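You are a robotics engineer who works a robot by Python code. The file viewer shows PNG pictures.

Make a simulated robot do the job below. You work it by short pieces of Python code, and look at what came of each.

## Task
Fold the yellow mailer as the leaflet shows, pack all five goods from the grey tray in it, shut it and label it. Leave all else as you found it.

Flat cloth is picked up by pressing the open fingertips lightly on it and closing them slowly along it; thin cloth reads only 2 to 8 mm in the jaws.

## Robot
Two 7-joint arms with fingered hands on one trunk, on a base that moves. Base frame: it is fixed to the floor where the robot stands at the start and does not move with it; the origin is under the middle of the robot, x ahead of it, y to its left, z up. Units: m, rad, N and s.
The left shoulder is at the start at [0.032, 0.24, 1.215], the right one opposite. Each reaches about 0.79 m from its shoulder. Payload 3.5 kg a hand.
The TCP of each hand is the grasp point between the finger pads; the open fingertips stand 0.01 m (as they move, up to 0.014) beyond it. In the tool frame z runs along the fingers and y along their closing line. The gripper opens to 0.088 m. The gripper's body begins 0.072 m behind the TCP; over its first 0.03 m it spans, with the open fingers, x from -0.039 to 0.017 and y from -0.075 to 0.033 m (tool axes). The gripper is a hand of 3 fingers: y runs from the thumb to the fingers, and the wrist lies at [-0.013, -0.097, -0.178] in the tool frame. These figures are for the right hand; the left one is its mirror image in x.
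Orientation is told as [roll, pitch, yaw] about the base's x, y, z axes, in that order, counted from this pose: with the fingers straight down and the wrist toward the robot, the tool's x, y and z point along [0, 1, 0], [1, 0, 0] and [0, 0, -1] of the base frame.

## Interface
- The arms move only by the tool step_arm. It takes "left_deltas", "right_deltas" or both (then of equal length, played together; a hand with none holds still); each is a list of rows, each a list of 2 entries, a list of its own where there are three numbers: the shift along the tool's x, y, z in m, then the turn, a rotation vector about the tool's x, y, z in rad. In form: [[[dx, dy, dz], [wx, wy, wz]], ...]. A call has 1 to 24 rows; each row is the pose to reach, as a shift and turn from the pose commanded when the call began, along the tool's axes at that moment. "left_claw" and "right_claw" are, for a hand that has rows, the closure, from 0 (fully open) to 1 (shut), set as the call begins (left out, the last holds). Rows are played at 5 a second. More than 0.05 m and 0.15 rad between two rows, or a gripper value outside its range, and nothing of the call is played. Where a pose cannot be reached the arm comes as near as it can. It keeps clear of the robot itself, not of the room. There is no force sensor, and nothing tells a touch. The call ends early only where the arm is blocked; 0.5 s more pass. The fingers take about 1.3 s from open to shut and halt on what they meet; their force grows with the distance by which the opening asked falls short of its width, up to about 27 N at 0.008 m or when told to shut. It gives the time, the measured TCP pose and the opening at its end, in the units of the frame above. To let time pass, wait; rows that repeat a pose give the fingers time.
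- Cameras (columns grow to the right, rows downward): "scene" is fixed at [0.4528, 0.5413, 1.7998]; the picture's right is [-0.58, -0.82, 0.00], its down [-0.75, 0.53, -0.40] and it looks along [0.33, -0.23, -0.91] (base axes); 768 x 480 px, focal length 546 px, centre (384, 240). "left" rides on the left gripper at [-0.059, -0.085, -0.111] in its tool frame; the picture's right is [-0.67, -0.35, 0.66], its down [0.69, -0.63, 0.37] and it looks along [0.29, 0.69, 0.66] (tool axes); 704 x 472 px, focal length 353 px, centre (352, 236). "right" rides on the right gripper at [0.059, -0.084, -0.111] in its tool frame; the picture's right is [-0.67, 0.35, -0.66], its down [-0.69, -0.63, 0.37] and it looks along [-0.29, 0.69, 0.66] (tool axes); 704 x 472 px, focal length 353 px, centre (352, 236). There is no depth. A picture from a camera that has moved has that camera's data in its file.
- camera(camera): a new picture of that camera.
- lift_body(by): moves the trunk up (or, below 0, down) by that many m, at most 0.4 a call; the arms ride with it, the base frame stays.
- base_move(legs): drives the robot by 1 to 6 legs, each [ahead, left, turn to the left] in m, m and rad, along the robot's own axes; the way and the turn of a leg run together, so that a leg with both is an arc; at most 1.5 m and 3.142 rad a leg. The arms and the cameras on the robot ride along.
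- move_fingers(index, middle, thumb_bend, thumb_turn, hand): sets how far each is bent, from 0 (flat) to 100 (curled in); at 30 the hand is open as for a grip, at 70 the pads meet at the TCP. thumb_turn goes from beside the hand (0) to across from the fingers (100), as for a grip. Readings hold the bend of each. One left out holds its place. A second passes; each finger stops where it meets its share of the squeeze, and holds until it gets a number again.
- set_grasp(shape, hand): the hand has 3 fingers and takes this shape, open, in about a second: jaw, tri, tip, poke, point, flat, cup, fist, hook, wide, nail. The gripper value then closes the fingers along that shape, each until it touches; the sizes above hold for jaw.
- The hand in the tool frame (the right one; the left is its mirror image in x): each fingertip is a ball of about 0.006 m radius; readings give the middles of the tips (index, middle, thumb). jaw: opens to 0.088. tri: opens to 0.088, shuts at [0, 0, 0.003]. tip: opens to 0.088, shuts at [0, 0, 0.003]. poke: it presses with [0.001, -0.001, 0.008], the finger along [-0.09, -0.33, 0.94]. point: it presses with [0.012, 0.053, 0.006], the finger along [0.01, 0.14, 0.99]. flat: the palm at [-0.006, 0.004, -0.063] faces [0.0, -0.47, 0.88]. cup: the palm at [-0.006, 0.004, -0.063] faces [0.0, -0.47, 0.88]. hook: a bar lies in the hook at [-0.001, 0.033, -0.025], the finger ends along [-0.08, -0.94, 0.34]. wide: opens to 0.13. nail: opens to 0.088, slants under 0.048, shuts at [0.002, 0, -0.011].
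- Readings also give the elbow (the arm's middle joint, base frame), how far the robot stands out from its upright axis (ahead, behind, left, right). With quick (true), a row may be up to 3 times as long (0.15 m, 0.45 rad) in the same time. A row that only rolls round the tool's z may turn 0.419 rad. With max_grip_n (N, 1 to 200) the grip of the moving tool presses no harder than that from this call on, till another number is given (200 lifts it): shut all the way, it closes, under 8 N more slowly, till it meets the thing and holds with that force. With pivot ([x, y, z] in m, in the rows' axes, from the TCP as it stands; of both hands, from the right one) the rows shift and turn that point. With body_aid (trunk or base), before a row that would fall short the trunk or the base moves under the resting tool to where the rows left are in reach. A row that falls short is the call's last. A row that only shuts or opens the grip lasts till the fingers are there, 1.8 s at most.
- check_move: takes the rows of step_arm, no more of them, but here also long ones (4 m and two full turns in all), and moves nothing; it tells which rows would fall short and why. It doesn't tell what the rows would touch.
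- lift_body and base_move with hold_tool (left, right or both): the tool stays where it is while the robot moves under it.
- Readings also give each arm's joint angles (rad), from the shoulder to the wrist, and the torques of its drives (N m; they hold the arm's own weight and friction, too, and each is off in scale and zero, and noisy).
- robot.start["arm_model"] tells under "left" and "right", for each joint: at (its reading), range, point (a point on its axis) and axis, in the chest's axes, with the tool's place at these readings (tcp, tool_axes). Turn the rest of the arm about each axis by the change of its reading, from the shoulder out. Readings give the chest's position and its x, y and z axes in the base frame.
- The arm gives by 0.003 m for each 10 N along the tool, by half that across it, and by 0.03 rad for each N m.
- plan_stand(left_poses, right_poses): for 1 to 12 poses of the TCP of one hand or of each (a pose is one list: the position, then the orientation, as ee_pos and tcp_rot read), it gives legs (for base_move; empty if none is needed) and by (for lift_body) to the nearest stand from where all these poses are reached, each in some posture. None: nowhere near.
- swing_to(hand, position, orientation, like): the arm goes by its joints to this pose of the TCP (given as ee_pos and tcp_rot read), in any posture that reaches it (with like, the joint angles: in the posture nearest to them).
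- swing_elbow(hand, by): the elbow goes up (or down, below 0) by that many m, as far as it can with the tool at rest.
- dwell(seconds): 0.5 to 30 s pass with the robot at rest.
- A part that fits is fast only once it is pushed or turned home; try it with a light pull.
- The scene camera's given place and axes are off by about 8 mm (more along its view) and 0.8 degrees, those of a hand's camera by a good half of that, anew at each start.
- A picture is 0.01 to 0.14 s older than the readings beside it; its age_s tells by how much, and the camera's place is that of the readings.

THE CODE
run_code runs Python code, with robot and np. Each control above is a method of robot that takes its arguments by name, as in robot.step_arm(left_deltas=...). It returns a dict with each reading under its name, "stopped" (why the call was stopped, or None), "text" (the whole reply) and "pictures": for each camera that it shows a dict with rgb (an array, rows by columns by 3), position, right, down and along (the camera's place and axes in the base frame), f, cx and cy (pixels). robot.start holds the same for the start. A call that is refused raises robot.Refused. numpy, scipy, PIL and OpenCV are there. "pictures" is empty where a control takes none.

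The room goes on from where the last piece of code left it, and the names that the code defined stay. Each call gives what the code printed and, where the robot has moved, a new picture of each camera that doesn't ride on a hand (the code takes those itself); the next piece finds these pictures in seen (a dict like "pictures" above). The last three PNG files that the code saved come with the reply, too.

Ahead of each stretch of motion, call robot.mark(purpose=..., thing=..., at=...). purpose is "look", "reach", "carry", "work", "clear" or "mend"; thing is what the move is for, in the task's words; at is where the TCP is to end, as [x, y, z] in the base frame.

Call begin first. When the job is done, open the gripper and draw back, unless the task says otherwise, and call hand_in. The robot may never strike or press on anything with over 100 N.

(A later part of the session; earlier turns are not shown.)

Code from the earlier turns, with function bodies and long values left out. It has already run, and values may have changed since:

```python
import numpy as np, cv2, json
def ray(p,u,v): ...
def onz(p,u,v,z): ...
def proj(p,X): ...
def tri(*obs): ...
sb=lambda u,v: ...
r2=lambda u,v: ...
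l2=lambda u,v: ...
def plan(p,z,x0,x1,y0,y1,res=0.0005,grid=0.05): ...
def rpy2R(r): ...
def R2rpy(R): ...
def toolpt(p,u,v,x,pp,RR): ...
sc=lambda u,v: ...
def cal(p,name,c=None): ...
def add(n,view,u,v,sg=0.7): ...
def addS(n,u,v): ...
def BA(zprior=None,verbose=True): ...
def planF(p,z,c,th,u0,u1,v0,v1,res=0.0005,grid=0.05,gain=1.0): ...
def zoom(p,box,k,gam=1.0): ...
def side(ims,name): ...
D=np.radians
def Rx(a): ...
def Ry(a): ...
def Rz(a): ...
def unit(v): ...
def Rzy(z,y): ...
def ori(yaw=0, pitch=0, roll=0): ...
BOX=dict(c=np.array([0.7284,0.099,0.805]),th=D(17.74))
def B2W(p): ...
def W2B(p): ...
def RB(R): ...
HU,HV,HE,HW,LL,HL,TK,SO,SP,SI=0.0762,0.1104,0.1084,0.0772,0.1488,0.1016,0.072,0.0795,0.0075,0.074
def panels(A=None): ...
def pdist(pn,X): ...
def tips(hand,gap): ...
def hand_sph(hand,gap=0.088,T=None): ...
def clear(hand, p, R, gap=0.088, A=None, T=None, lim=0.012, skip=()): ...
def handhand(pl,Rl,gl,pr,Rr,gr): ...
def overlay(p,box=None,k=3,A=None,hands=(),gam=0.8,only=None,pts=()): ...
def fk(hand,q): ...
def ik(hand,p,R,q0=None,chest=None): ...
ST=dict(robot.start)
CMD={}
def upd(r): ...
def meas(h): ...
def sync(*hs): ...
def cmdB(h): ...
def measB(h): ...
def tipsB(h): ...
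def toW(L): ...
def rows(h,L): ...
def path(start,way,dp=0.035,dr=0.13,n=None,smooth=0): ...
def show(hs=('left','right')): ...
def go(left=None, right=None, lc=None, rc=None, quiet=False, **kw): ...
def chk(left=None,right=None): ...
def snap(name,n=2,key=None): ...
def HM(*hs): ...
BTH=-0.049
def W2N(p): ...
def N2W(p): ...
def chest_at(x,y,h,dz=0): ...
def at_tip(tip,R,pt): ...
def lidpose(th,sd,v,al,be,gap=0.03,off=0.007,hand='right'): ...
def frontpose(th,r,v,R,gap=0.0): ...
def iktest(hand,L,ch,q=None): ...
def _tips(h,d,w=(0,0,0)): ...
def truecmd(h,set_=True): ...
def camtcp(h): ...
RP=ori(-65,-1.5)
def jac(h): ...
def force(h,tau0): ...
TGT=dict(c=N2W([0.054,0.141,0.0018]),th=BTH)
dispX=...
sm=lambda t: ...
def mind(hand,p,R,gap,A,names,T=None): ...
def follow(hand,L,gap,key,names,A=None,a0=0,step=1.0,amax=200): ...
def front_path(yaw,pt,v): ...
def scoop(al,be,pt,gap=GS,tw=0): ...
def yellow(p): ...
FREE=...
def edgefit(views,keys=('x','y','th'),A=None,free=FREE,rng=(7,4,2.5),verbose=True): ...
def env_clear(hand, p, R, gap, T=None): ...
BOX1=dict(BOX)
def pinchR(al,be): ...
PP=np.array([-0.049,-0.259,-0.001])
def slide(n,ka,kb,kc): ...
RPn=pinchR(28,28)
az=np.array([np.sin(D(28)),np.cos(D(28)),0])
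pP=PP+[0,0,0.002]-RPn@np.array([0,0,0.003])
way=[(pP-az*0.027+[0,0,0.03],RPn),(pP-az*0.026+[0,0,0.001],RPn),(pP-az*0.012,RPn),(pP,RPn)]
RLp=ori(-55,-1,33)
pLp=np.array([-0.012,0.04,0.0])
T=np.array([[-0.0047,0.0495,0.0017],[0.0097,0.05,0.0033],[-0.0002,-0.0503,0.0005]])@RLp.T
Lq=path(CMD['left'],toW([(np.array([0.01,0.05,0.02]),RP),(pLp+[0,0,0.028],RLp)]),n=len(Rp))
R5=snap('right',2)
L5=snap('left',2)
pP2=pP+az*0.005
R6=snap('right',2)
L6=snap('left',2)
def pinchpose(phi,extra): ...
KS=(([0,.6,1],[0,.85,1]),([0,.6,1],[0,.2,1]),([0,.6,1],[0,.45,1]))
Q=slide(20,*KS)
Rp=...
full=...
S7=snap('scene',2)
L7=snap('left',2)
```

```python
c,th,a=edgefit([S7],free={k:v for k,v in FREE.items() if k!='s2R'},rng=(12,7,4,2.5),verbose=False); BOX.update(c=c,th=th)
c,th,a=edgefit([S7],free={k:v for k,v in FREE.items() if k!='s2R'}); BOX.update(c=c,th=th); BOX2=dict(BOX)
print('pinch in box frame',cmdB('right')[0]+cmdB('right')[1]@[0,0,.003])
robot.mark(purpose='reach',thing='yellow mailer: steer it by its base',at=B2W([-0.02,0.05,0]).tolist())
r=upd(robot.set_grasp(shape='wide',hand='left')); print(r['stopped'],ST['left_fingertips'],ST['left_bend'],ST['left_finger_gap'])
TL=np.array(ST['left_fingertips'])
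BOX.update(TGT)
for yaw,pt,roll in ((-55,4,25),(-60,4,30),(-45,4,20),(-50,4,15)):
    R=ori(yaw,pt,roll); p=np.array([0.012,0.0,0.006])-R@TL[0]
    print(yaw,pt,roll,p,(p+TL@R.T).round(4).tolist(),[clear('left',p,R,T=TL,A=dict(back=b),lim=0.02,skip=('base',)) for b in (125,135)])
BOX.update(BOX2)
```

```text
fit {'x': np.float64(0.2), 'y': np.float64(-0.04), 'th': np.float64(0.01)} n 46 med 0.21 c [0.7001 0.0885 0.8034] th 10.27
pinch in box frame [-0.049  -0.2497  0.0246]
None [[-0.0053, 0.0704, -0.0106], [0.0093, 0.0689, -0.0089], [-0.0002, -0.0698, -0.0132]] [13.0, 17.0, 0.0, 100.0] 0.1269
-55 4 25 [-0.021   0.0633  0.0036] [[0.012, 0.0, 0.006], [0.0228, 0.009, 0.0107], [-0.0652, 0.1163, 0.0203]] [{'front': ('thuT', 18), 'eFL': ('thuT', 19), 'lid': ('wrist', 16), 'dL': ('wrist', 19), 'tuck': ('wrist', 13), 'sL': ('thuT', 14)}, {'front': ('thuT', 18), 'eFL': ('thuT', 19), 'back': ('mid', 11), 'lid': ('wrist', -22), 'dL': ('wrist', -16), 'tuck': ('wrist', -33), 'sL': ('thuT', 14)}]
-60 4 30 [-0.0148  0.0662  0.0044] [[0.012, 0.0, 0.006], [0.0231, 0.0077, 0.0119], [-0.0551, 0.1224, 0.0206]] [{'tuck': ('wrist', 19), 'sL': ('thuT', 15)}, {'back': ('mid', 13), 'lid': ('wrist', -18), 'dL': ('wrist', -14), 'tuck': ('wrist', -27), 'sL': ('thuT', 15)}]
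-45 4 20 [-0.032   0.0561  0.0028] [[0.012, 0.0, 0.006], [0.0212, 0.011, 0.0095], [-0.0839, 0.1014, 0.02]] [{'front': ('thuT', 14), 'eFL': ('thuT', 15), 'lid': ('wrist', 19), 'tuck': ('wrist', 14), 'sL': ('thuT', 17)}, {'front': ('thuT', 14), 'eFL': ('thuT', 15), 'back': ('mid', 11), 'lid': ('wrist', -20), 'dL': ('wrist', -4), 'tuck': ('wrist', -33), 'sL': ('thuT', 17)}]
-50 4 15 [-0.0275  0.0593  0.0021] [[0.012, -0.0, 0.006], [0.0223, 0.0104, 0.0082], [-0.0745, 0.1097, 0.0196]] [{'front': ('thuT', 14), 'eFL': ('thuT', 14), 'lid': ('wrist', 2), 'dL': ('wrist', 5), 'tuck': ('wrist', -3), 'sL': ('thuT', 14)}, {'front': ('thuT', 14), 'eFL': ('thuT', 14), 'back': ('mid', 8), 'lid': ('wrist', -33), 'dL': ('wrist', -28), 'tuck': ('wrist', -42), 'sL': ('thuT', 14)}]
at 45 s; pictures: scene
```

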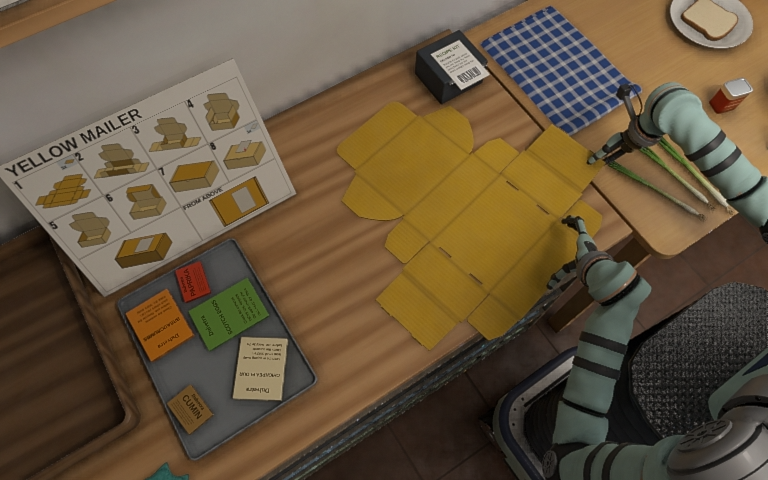

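```python
RLp=ori(-48,2,22); pLp=np.array([0.008,0.02,0.0015])-RLp@TL[0]
pRb,RRb=cmdB('right'); pin=pRb+RRb@[0,0,.003]; RRb2=Rx(D(14))@RRb; pRb2=pin-RRb2@[0,0,.003]; print(RRb2[:,2])
Lq=path(CMD['left'],toW([(pLp+[0,0,0.02],RLp)]))+toW([(pLp+[0,0,z],RLp) for z in (0.008,0.002,0,0)])
Rq=path(CMD['right'],toW([(pRb2,RRb2)]),n=len(Lq)-3)
def slide2(B0,B1,n,ka,kb,kc):
    return [dict(c=B0['c']+(B1['c']-B0['c'])*np.array([np.interp(t,*ka),np.interp(t,*kb),0]),th=B0['th']+(B1['th']-B0['th'])*np.interp(t,*kc)) for t in np.linspace(0,1,n+1)[1:]]
Q=slide2(BOX2,TGT,12,([0,.08,.5,.7,1],[0,.07,.75,.93,1]),([0,.4,.6,1],[0,.03,.25,1]),([0,.4,.6,1],[0,.05,.3,1]))
Ls=[];Rs=[];dm=[]
for q in Q:
    BOX.update(q); Ls+=toW([(pLp,RLp)]); Rs+=toW([(pRb2,RRb2)]); dm.append(min(pdist(pn,W2B(dispX)).min() for pn in panels().values()))
print(np.round(dm,3),[env_clear('right',*f,0.002) for f in Rs]); BOX.update(BOX2)
print(chk(Lq+Ls,Rq+[Rq[-1]]*3+Rs).split('\n')[0])
go(Lq,Rq); print(ST['left_joint torques'],ST['left_bend'],tipsB('left'))
robot.mark(purpose='work',thing='yellow mailer: slide it to the bench corner',at=Ls[-1][0].tolist())
go(Ls[:5],Rs[:5]); print(ST['left_joint torques'],ST['left_bend'])
BOX.update(Q[4]); S8=snap('scene',2); FR2={k:v for k,v in FREE.items() if k!='s2R'}
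c,th,a=edgefit([S8],free=FR2,rng=(12,7,4,2.5))
overlay(S8,(330,20,768,400),3.4,A=dict(sR=9.5)).save('a.png')
```

```text
[ 0.3682  0.7945 -0.4829]
[0.021 0.035 0.049 0.063 0.068 0.055 0.045 0.034 0.032 0.036 0.04  0.042] [{}, {}, {}, {}, {}, {}, {}, {}, {}, {}, {}, {}]
every row is in reach
t 48.0 ["left joints allow a turn about the tool's z of: [4.887, -0.873]", "right joints allow a turn about the tool's z of: [0.349, -1.571]"]
left B [-0.0328  0.0781 -0.0038] err mm [-0.1 -0.4  0.1] deg [-0.1 -0.   0.1] gap 0.13 bend [13.0, 15.0, 0.0, 100.0] q [ 0.2   0.28 -0.45  1.86  0.42 -1.4   0.24]
right B [-0.049  -0.2517  0.0267] err mm [1.  0.6 0.7] deg [0.  0.2 0.1] gap 0.0007 bend [71.0, 70.0, 69.0, 100.0] q [ 0.45  0.22  0.04  1.48  1.32 -2.08  2.63]
[5.94, 1.25, 1.36, 3.69, -0.07, 0.01, -0.06] [13.0, 15.0, 0.0, 100.0] [[ 0.008   0.0191  0.003 ]
 [ 0.0188  0.0285  0.0082]
 [-0.0837  0.1269  0.0108]]
t 49.5 ["left joints allow a turn about the tool's z of: [5.061, -0.698]", "right joints allow a turn about the tool's z of: [0.175, -1.571]"]
left B [-0.0963  0.088  -0.005 ] err mm [-1.   1.6 -1.1] deg [-0.5 -0.1  0. ] gap 0.13 bend [12.0, 15.0, 0.0, 100.0] q [ 0.03  0.31 -0.52  2.05  0.35 -1.42  0.27]
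right B [-0.12   -0.2441  0.0275] err mm [-1.6 -0.4  1.5] deg [0.1 0.2 0. ] gap 0.0005 bend [71.0, 70.0, 70.0, 100.0] q [ 0.23  0.23  0.02  1.78  1.4  -2.17  2.75]
[2.66, 1.25, 0.74, 3.05, 0.13, -0.18, -0.12] [12.0, 15.0, 0.0, 100.0]
fit {'x': np.float64(18.37), 'y': np.float64(-1.02), 'th': np.float64(-6.17)} n 58 med 0.26 c [0.654  0.0832 0.8034] th 3.18
at 50 s; pictures: scene, a.png
```

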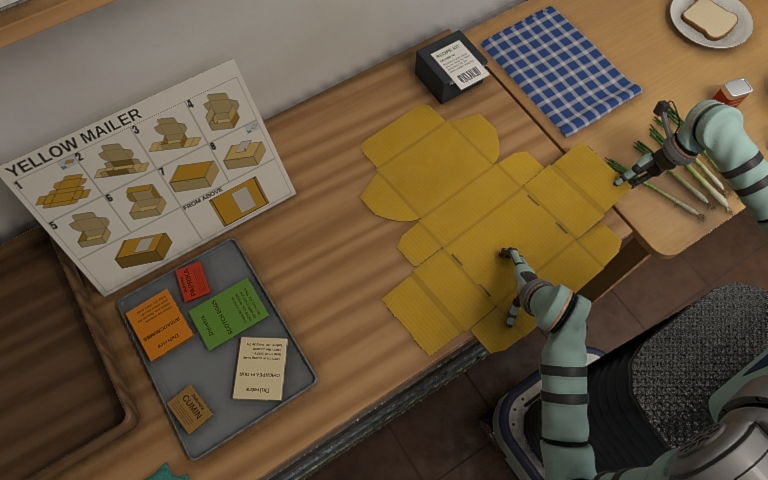

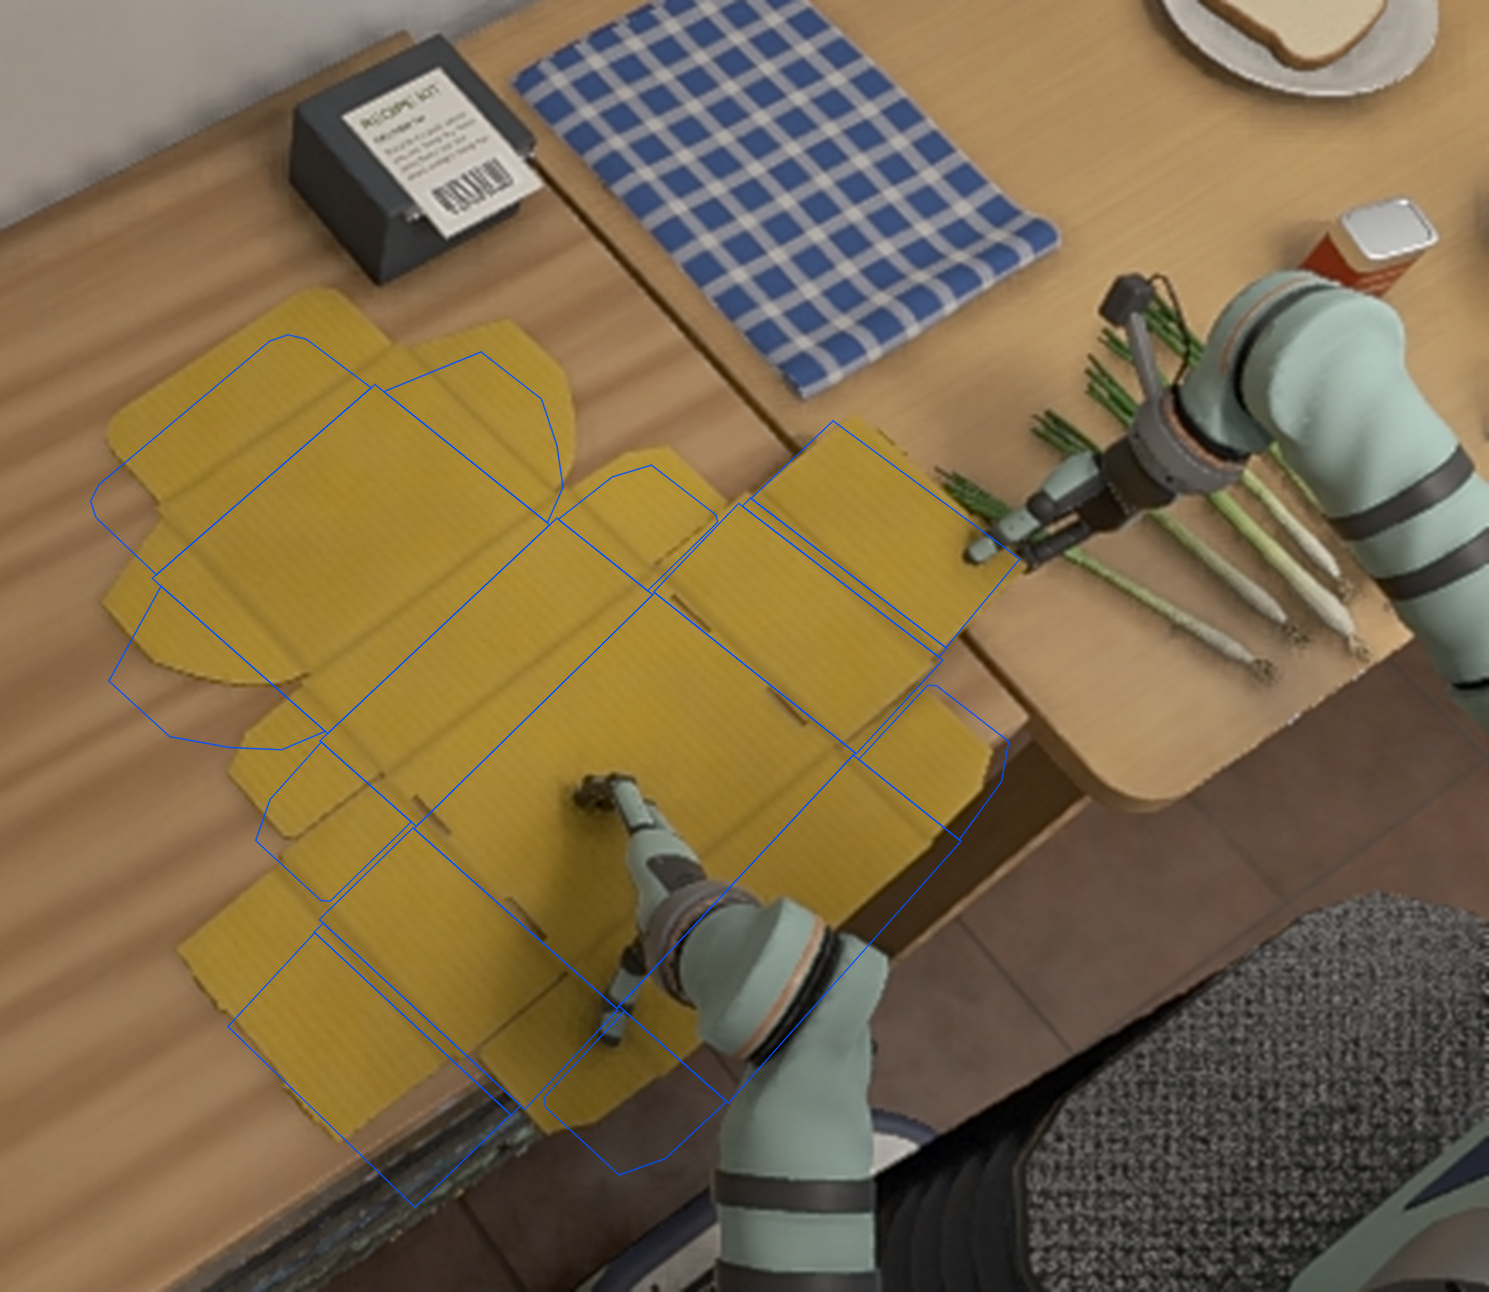

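```python
BOX.update(c=c,th=th); c,th,a=edgefit([S8],free=FR2); BOX.update(c=c,th=th); BOX3=dict(BOX)
print('disp',min(pdist(pn,W2B(dispX)).min() for pn in panels().values()))
pLb,RLb=cmdB('left'); pRb,RRb=cmdB('right'); print(pLb+TL@RLb.T,pRb)
pLb=pLb-[0,0,0.004]
tau0=np.array(ST['left_joint torques'])
go(left=toW([(pLb,RLb)]*2)); print(ST['left_joint torques'],force('left',tau0),ST['left_fingertips'],ST['left_bend'])
MID=dict(c=np.array([0.612,0.078,BOX['c'][2]]),th=D(3.5))
Q=slide2(BOX3,MID,5,([0,.2,1],[0,.12,1]),([0,1],[0,1]),([0,.4,1],[0,4,1]))
Ls=[];Rs=[]
for q in Q: BOX.update(q); Ls+=toW([(pLb,RLb)]); Rs+=toW([(pRb,RRb)])
print(chk(Ls,Rs).split('\n')[0])
go(Ls,Rs); print(ST['left_joint torques'],ST['left_bend'])
S8=snap('scene',2); c,th,a=edgefit([S8],free=FR2,rng=(12,7,4,2.5))
overlay(S8,(330,20,768,400),3.4,A=dict(sR=9.5)).save('a.png'); L8=snap('left',2); overlay(L8,None,2).save('c.png')
```

```text
fit {'x': np.float64(0.03), 'y': np.float64(-0.05), 'th': np.float64(-0.01)} n 58 med 0.25 c [0.6541 0.0832 0.8034] th 3.17
disp 0.02650216956756664
[[-0.0125  0.0228  0.0015]
 [-0.0041  0.0343  0.0054]
 [-0.1143  0.119   0.0107]] [-0.041 -0.254  0.026]
t 50.4 ["left joints allow a turn about the tool's z of: [5.061, -0.698]"]
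left B [-0.0593  0.078  -0.006 ] err mm [-0.2  1.5  1.9] deg [-0.9 -0.7  0. ] gap 0.13 bend [12.0, 15.0, 0.0, 100.0] q [ 0.02  0.32 -0.52  2.05  0.34 -1.39  0.27]
[1.1, 1.37, -0.2, 1.53, 0.37, -0.44, -0.18] [0.6262 0.6612 4.2291] [[-0.0041, 0.0711, -0.0122], [0.0101, 0.0709, -0.0115], [-0.0001, -0.0708, -0.0132]] [12.0, 15.0, 0.0, 100.0]
every row is in reach
t 51.9 ["left joints allow a turn about the tool's z of: [5.236, -0.698]", "right joints allow a turn about the tool's z of: [0.175, -5.934]"]
left B [-0.0587  0.0761 -0.0045] err mm [ 0.6 -0.4  3.4] deg [-0.7 -0.9  0.4] gap 0.13 bend [12.0, 15.0, 0.0, 100.0] q [-0.09  0.31 -0.57  2.14  0.24 -1.41  0.3 ]
right B [-0.0427 -0.2536  0.0256] err mm [-1.7  0.3 -0.4] deg [0.2 0.2 0.2] gap 0.0005 bend [71.0, 70.0, 70.0, 100.0] q [ 0.1   0.25  0.01  1.92  1.44 -2.18  2.77]
[-0.41, 0.97, -0.48, 1.52, 0.53, -0.86, -0.24] [12.0, 15.0, 0.0, 100.0]
fit {'x': np.float64(19.3), 'y': np.float64(-1.17), 'th': np.float64(-4.56)} n 77 med 1.18 c [0.6313 0.0768 0.8034] th -1.06
at 52 s; pictures: scene, a.png, c.png
```

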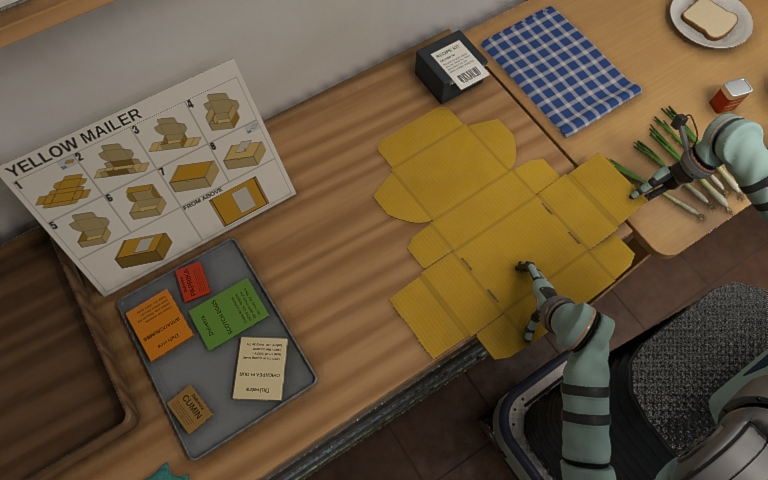

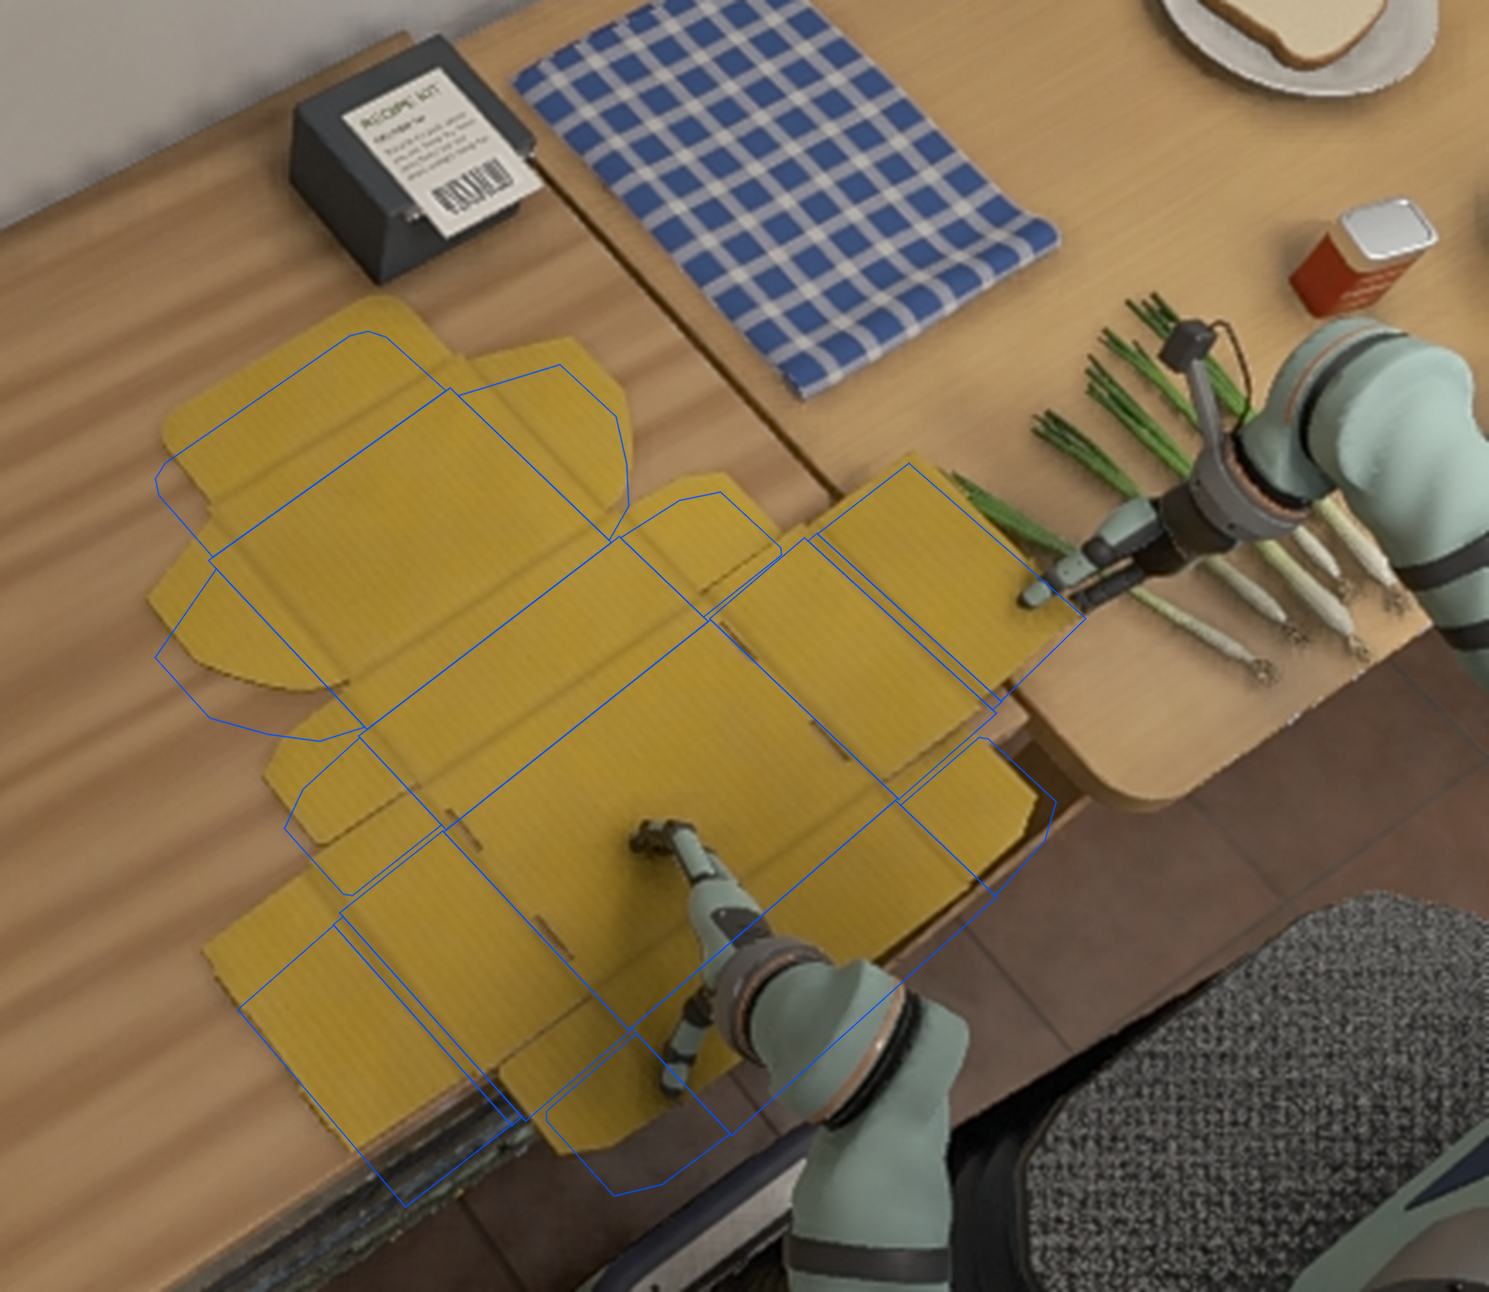

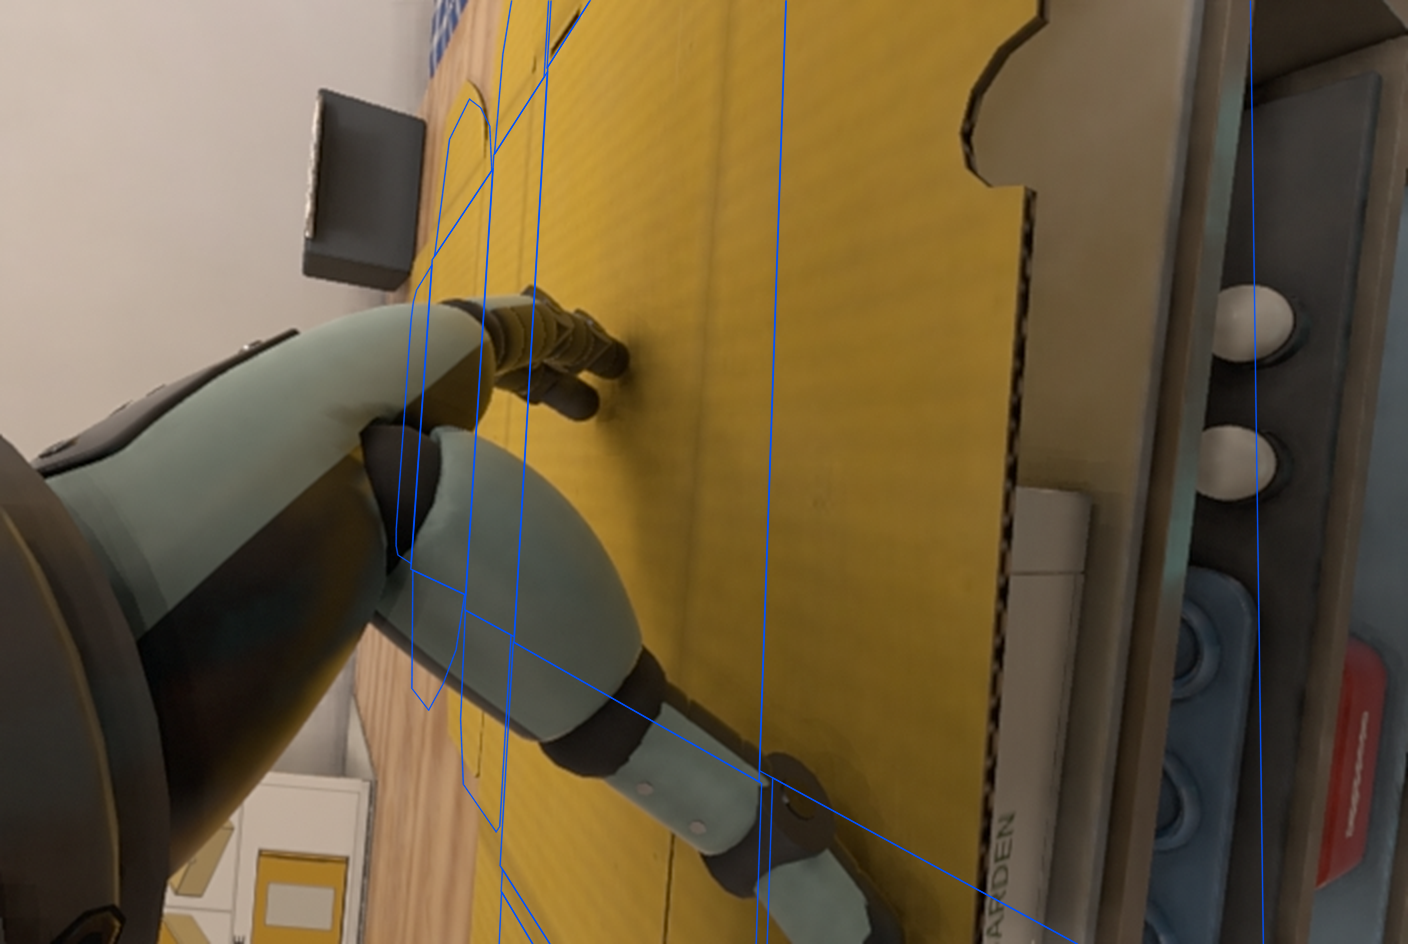

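```python
BOX.update(c=c,th=th); c,th,a=edgefit([S8],free=FR2,rng=(12,7,4,2.5)); BOX.update(c=c,th=th); c,th,a=edgefit([S8],free=FR2); BOX.update(c=c,th=th); BOX4=dict(BOX)
print('disp',min(pdist(pn,W2B(dispX)).min() for pn in panels().values()))
pRb,RRb=cmdB('right'); print(pRb+RRb@[0,0,.003])
R8=snap('right',2); overlay(R8,None,2,A=dict(sR=9.5)).save('b.png')
Q=slide2(BOX4,TGT,5,([0,1],[0,1]),([0,1],[0,1]),([0,1],[0,1])); Rs=[];dm=[]
for q in Q: BOX.update(q); Rs+=toW([(pRb,RRb)]); dm.append(min(pdist(pn,W2B(dispX)).min() for pn in panels().values()))
print(np.round(dm,3),[env_clear('right',*f,0.002) for f in Rs],chk(right=Rs).split('\n')[0])
BOX.update(BOX4); overlay(S8,(330,20,768,400),3.4,A=dict(sR=9.5)).save('a.png')
```

```text
fit {'x': np.float64(0.8), 'y': np.float64(0.98), 'th': np.float64(-0.54)} n 61 med 0.77 c [0.6321 0.0778 0.8034] th -1.6
fit {'x': np.float64(0.04), 'y': np.float64(0.23), 'th': np.float64(-0.03)} n 64 med 0.79 c [0.6321 0.078  0.8034] th -1.62
disp 0.010288282713460653
[-0.0377 -0.2547  0.0246]
[0.014 0.022 0.028 0.035 0.042] [{}, {}, {}, {}, {}] every row is in reach
at 52 s; pictures: scene, b.png, a.png
```

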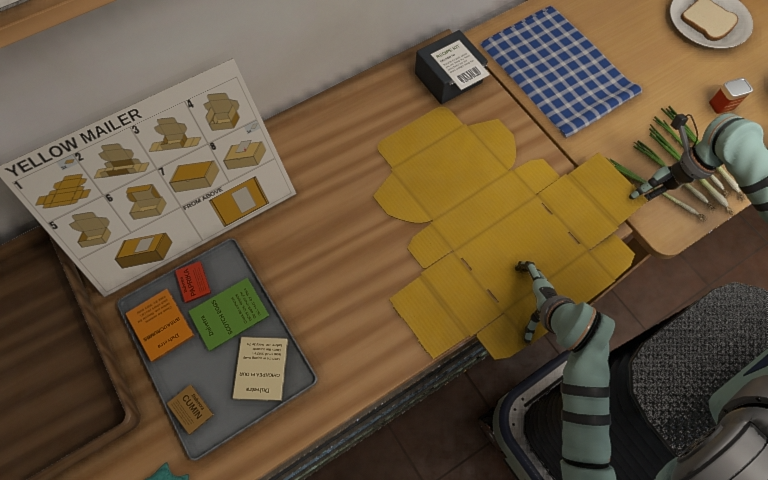

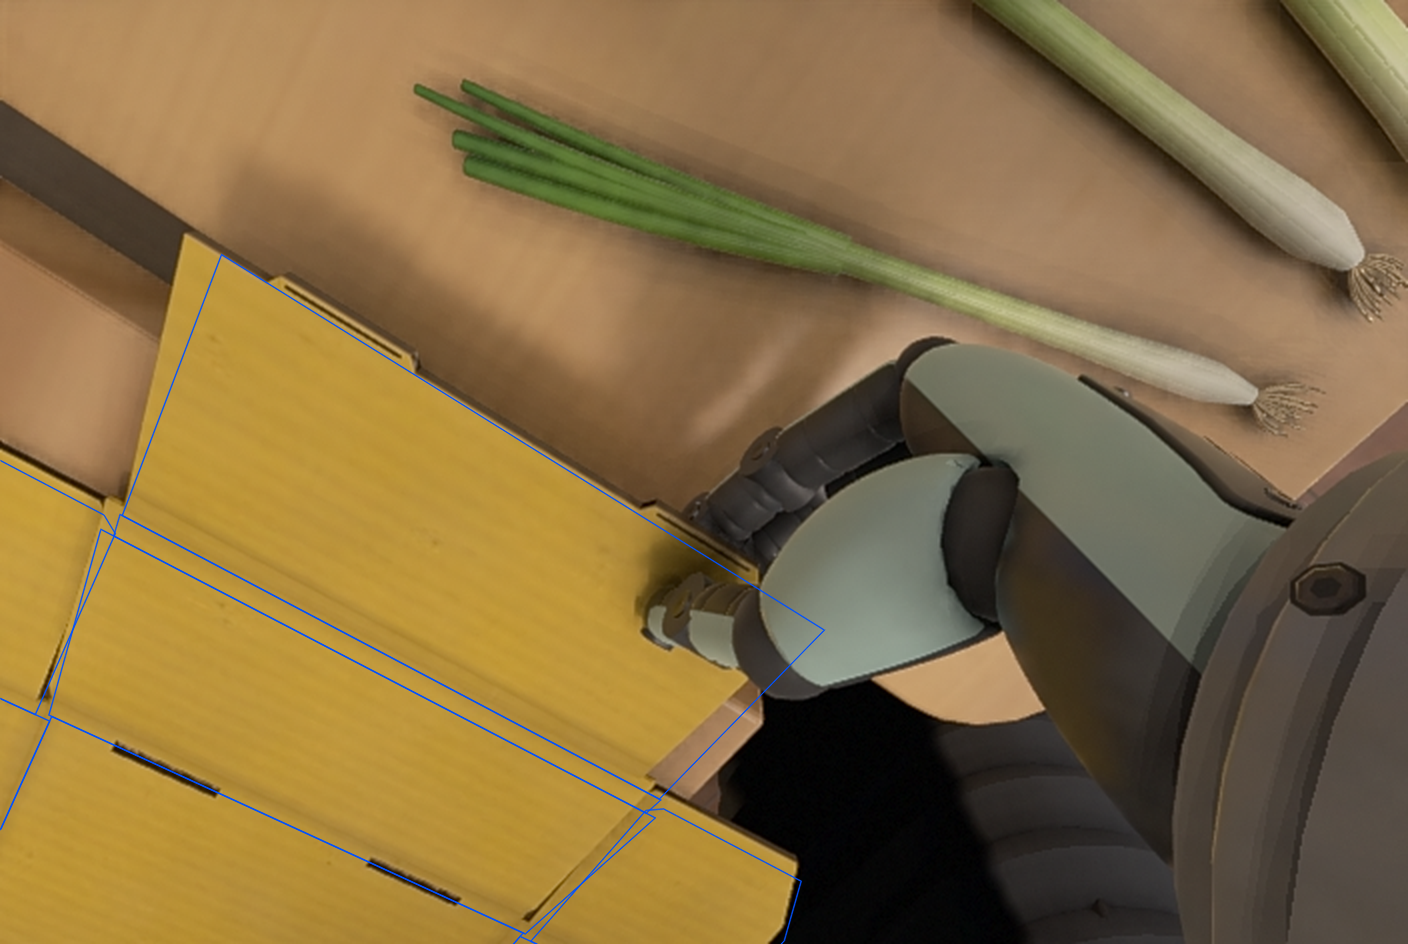

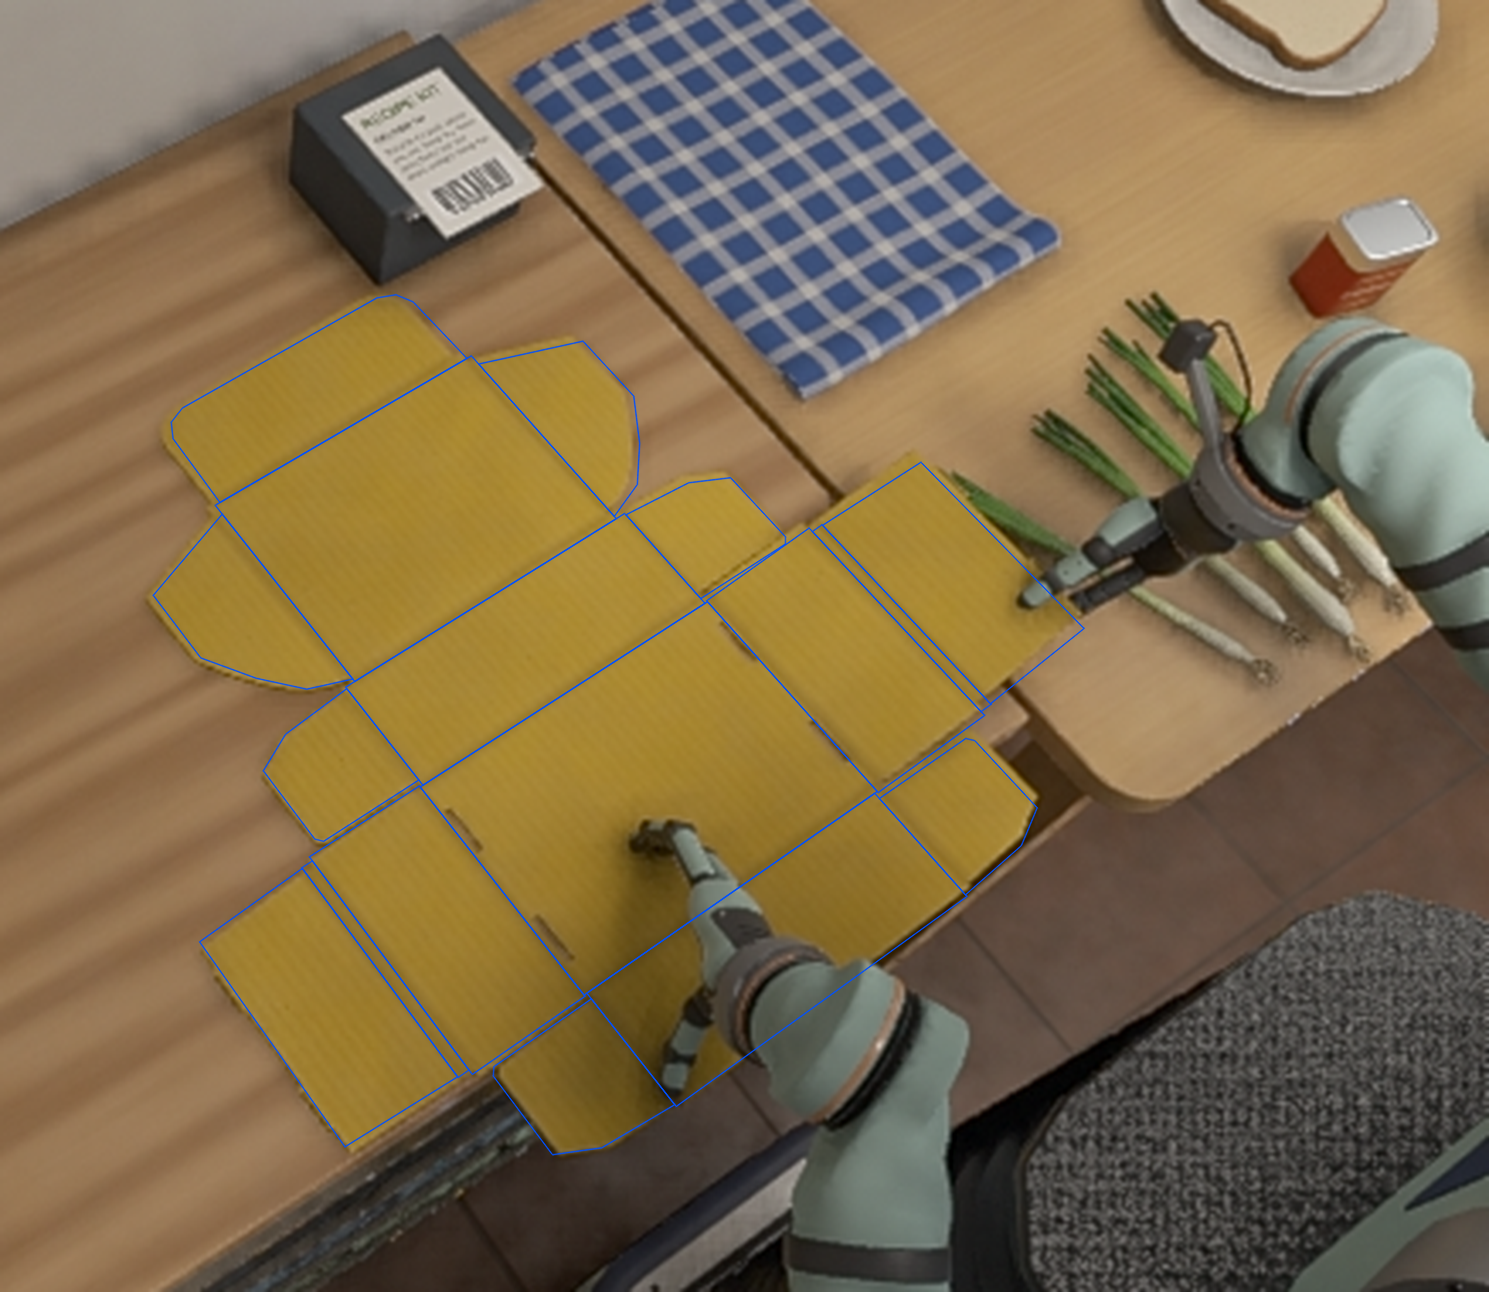

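```python
FR3={k:v for k,v in FREE.items() if k not in ('s2R','front','eFL','eFR')}
c,th,a=edgefit([S8],free=FR3); BOX.update(c=c,th=th); BOX4=dict(BOX); pRb,RRb=cmdB('right')
Q=slide2(BOX4,TGT,6,([0,.17,.84,1],[0,.1,.92,1]),([0,.17,.84,1],[0,.06,.9,1]),([0,1],[0,1])); Rs=[CMD['right']]
for q in Q: BOX.update(q); Rs+=toW([(pRb,RRb)])
pLp=np.array([0.004,0.02,0.0])-RLp@TL[0]
l0=(CMD['left'][0]+[0,0,0.018],CMD['left'][1]); Ls=[l0]+path(l0,toW([(pLp+[0,0,0.018],RLp)]),n=6)
go(Ls,Rs)
S9=snap('scene',2); c,th,a=edgefit([S9],free=FR3,rng=(12,7,4,2.5)); BOX.update(c=c,th=th); print(W2N(c),np.degrees(th-BTH))
overlay(S9,(330,20,768,400),3.4,A=dict(sR=9.5)).save('a.png'); R9=snap('right',2); overlay(R9,None,2,A=dict(sR=5,s1R=5,s2R=5)).save('b.png')
```

```text
fit {'x': np.float64(2.92), 'y': np.float64(-2.33), 'th': np.float64(1.28)} n 53 med 0.22 c [0.6351 0.0757 0.8034] th -0.34
t 53.9 ["left joints allow a turn about the tool's z of: [5.061, -0.698]", "right joints allow a turn about the tool's z of: [0.175, -3.316]"]
left B [-0.0355  0.0808  0.0113] err mm [ 1.2  2.3 -1.3] deg [ 0.2 -0.1  0.1] gap 0.13 bend [13.0, 15.0, 0.0, 100.0] q [ 0.06  0.23 -0.66  2.08  0.36 -1.5   0.2 ]
right B [-0.0474 -0.2528  0.0278] err mm [-0.4  1.2  1.8] deg [0.1 0.1 0. ] gap 0.0006 bend [71.0, 70.0, 70.0, 100.0] q [-0.07  0.34  0.18  2.02  1.57 -2.2   2.69]
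fit {'x': np.float64(-2.94), 'y': np.float64(-0.65), 'th': np.float64(1.63)} n 37 med 0.1 c [ 0.5924 -0.0005  0.8034] th -1.17
[0.0511 0.1402 0.0018] 1.633596693898099
at 54 s; pictures: scene, a.png, b.png
```

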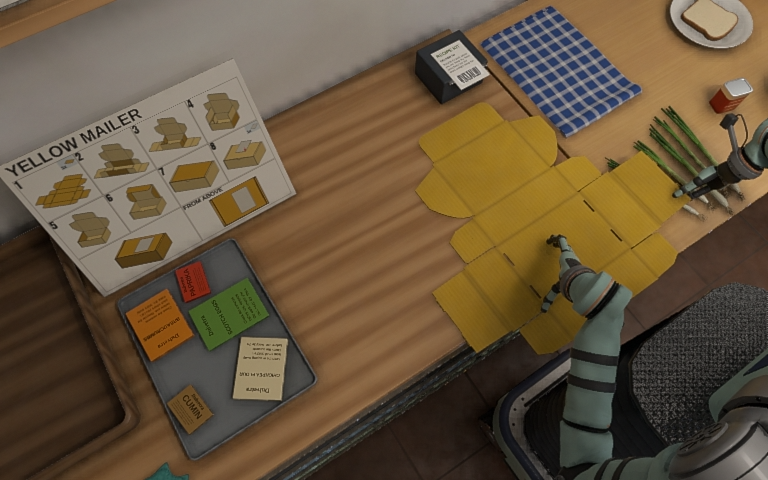

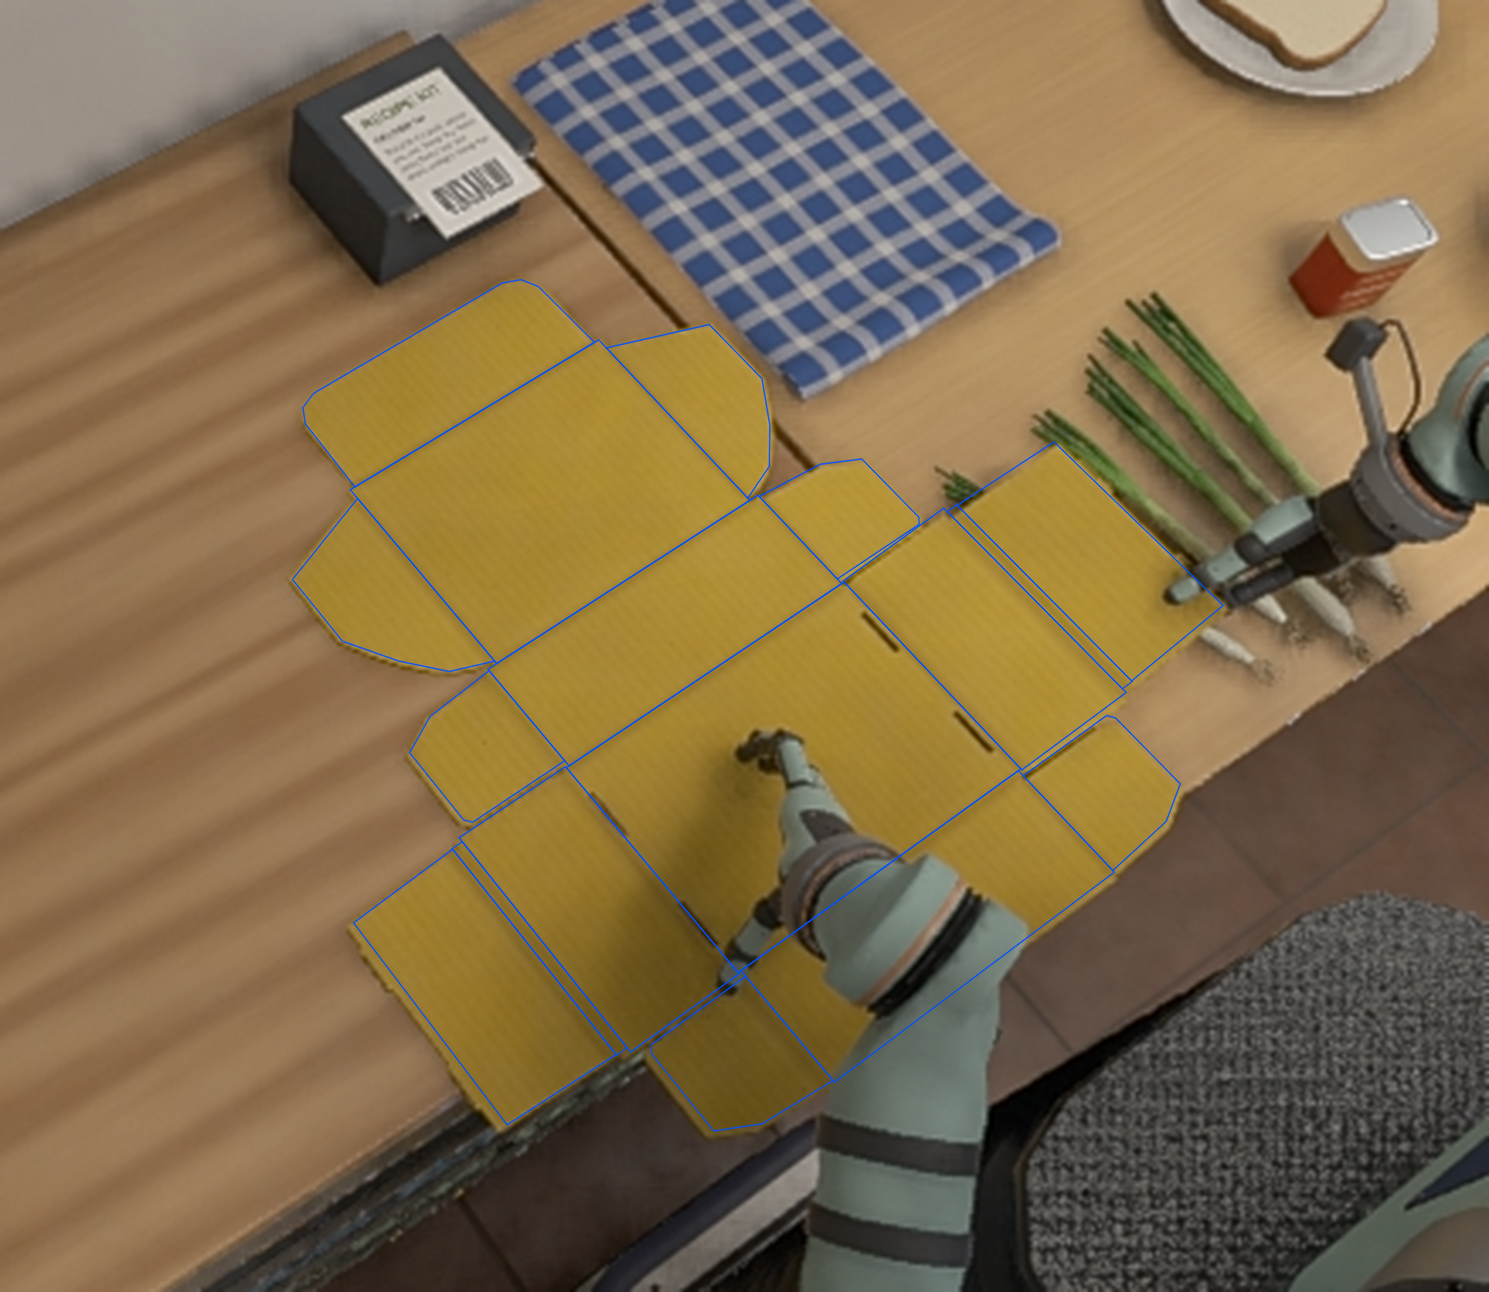

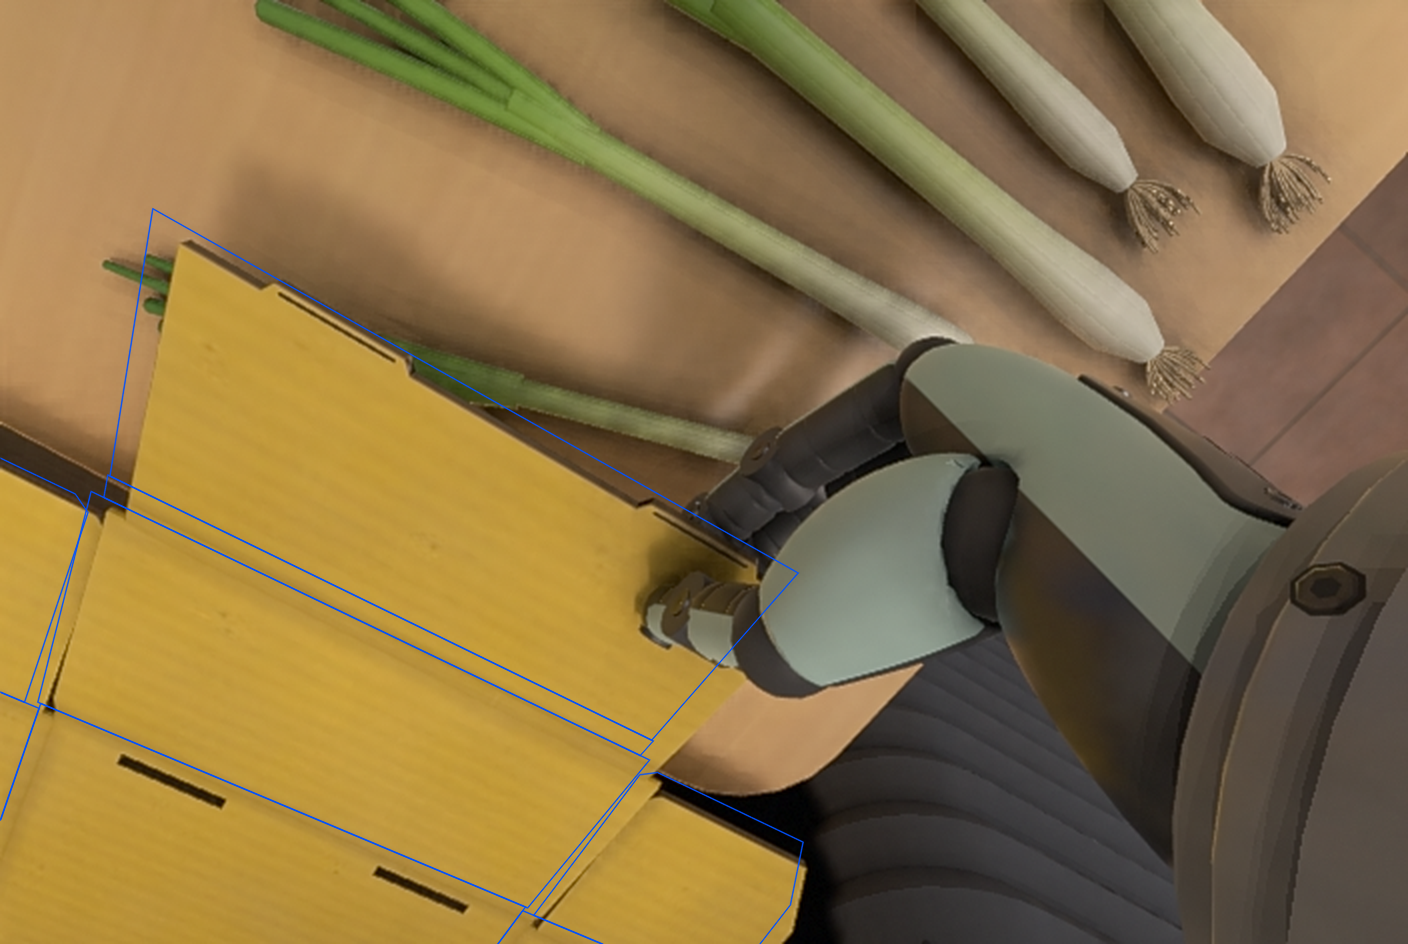

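```python
p,R=CMD['right']; d=np.array([-0.003,-0.011,-0.002])
BOX['c']=BOX['c']+[-0.002,-0.006,0]
pLp=np.array([0.004,0.02,-0.002])-RLp@TL[0]
go(left=toW([(pLp+[0,0,z],RLp) for z in (0.018,0.018,0.014,0.005,0,0)]),right=[(p+d*0.5,R),(p+d,R)])
print(ST['left_joint torques'])
robot.mark(purpose='reach',thing="yellow mailer: the lid's right flap",at=B2W([0.225,-0.185,0.03]).tolist())
pb,Rb=cmdB('right')
pre=scoop(34,32,[0.215,-0.198,0.03],tw=-4)
way=[(pb+[-0.004,-0.034,0.003],Rb),(pb+[0.02,-0.045,0.03],Rb),(np.array([0.12,-0.25,0.065]),pre[1]),pre]
Rp=[CMD['right']]*2+path(CMD['right'],toW(way[:1]),n=2)+path(toW(way[:1])[0],toW(way[1:]),dp=0.04,smooth=1)
print(chk(right=Rp).split('\n')[0],[env_clear('right',*f,0.03) for f in Rp])
go(right=Rp,rc=0.68)
S10=snap('scene',2); R10=snap('right',2); L10=snap('left',2)
c,th,a=edgefit([S10],free=FR3,rng=(12,7,4,2.5)); BOX.update(c=c,th=th); print(W2N(c),np.degrees(th-BTH))
overlay(S10,(330,20,768,400),3.4).save('a.png'); overlay(R10,None,2).save('b.png'); overlay(L10,None,2).save('c.png')
```

```text
t 56.3 ["left joints allow a turn about the tool's z of: [5.061, -0.524]", "right joints allow a turn about the tool's z of: [0.175, -3.316]"]
left B [-0.0367  0.0764 -0.0047] err mm [-0.1 -2.   2.7] deg [-0.5 -0.7 -0. ] gap 0.13 bend [12.0, 15.0, 0.0, 100.0] q [ 0.05  0.23 -0.72  2.03  0.26 -1.42  0.25]
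right B [-0.0528 -0.2558  0.0239] err mm [-0.6  1.1 -0.1] deg [0.2 0.  0. ] gap 0.0006 bend [71.0, 70.0, 70.0, 100.0] q [-0.08  0.35  0.2   2.    1.58 -2.19  2.66]
[1.54, -0.59, -0.13, 2.24, 0.27, -0.32, -0.12]
every row is in reach [{'onion': ('midT', 6)}, {'onion': ('midT', 6)}, {'onion': ('midT', 7)}, {'onion': ('midT', 9)}, {}, {}, {}, {}, {}, {}, {}, {}]
t 60.6 ["right joints allow a turn about the tool's z of: [0.698, -2.793]"]
right B [ 0.2239 -0.1898  0.0497] err mm [3.5 1.4 0.2] deg [-0.   0.   0.1] gap 0.0277 bend [58.0, 57.0, 58.0, 100.0] q [ 0.74  0.28 -0.    1.09  1.11 -1.78  2.76]
fit {'x': np.float64(-3.11), 'y': np.float64(-1.93), 'th': np.float64(-0.18)} n 54 med 0.02 c [ 0.5873 -0.0084  0.8034] th -1.35
[0.0464 0.132  0.0018] 1.4558294499634246
at 61 s; pictures: scene, a.png, b.png, c.png
```

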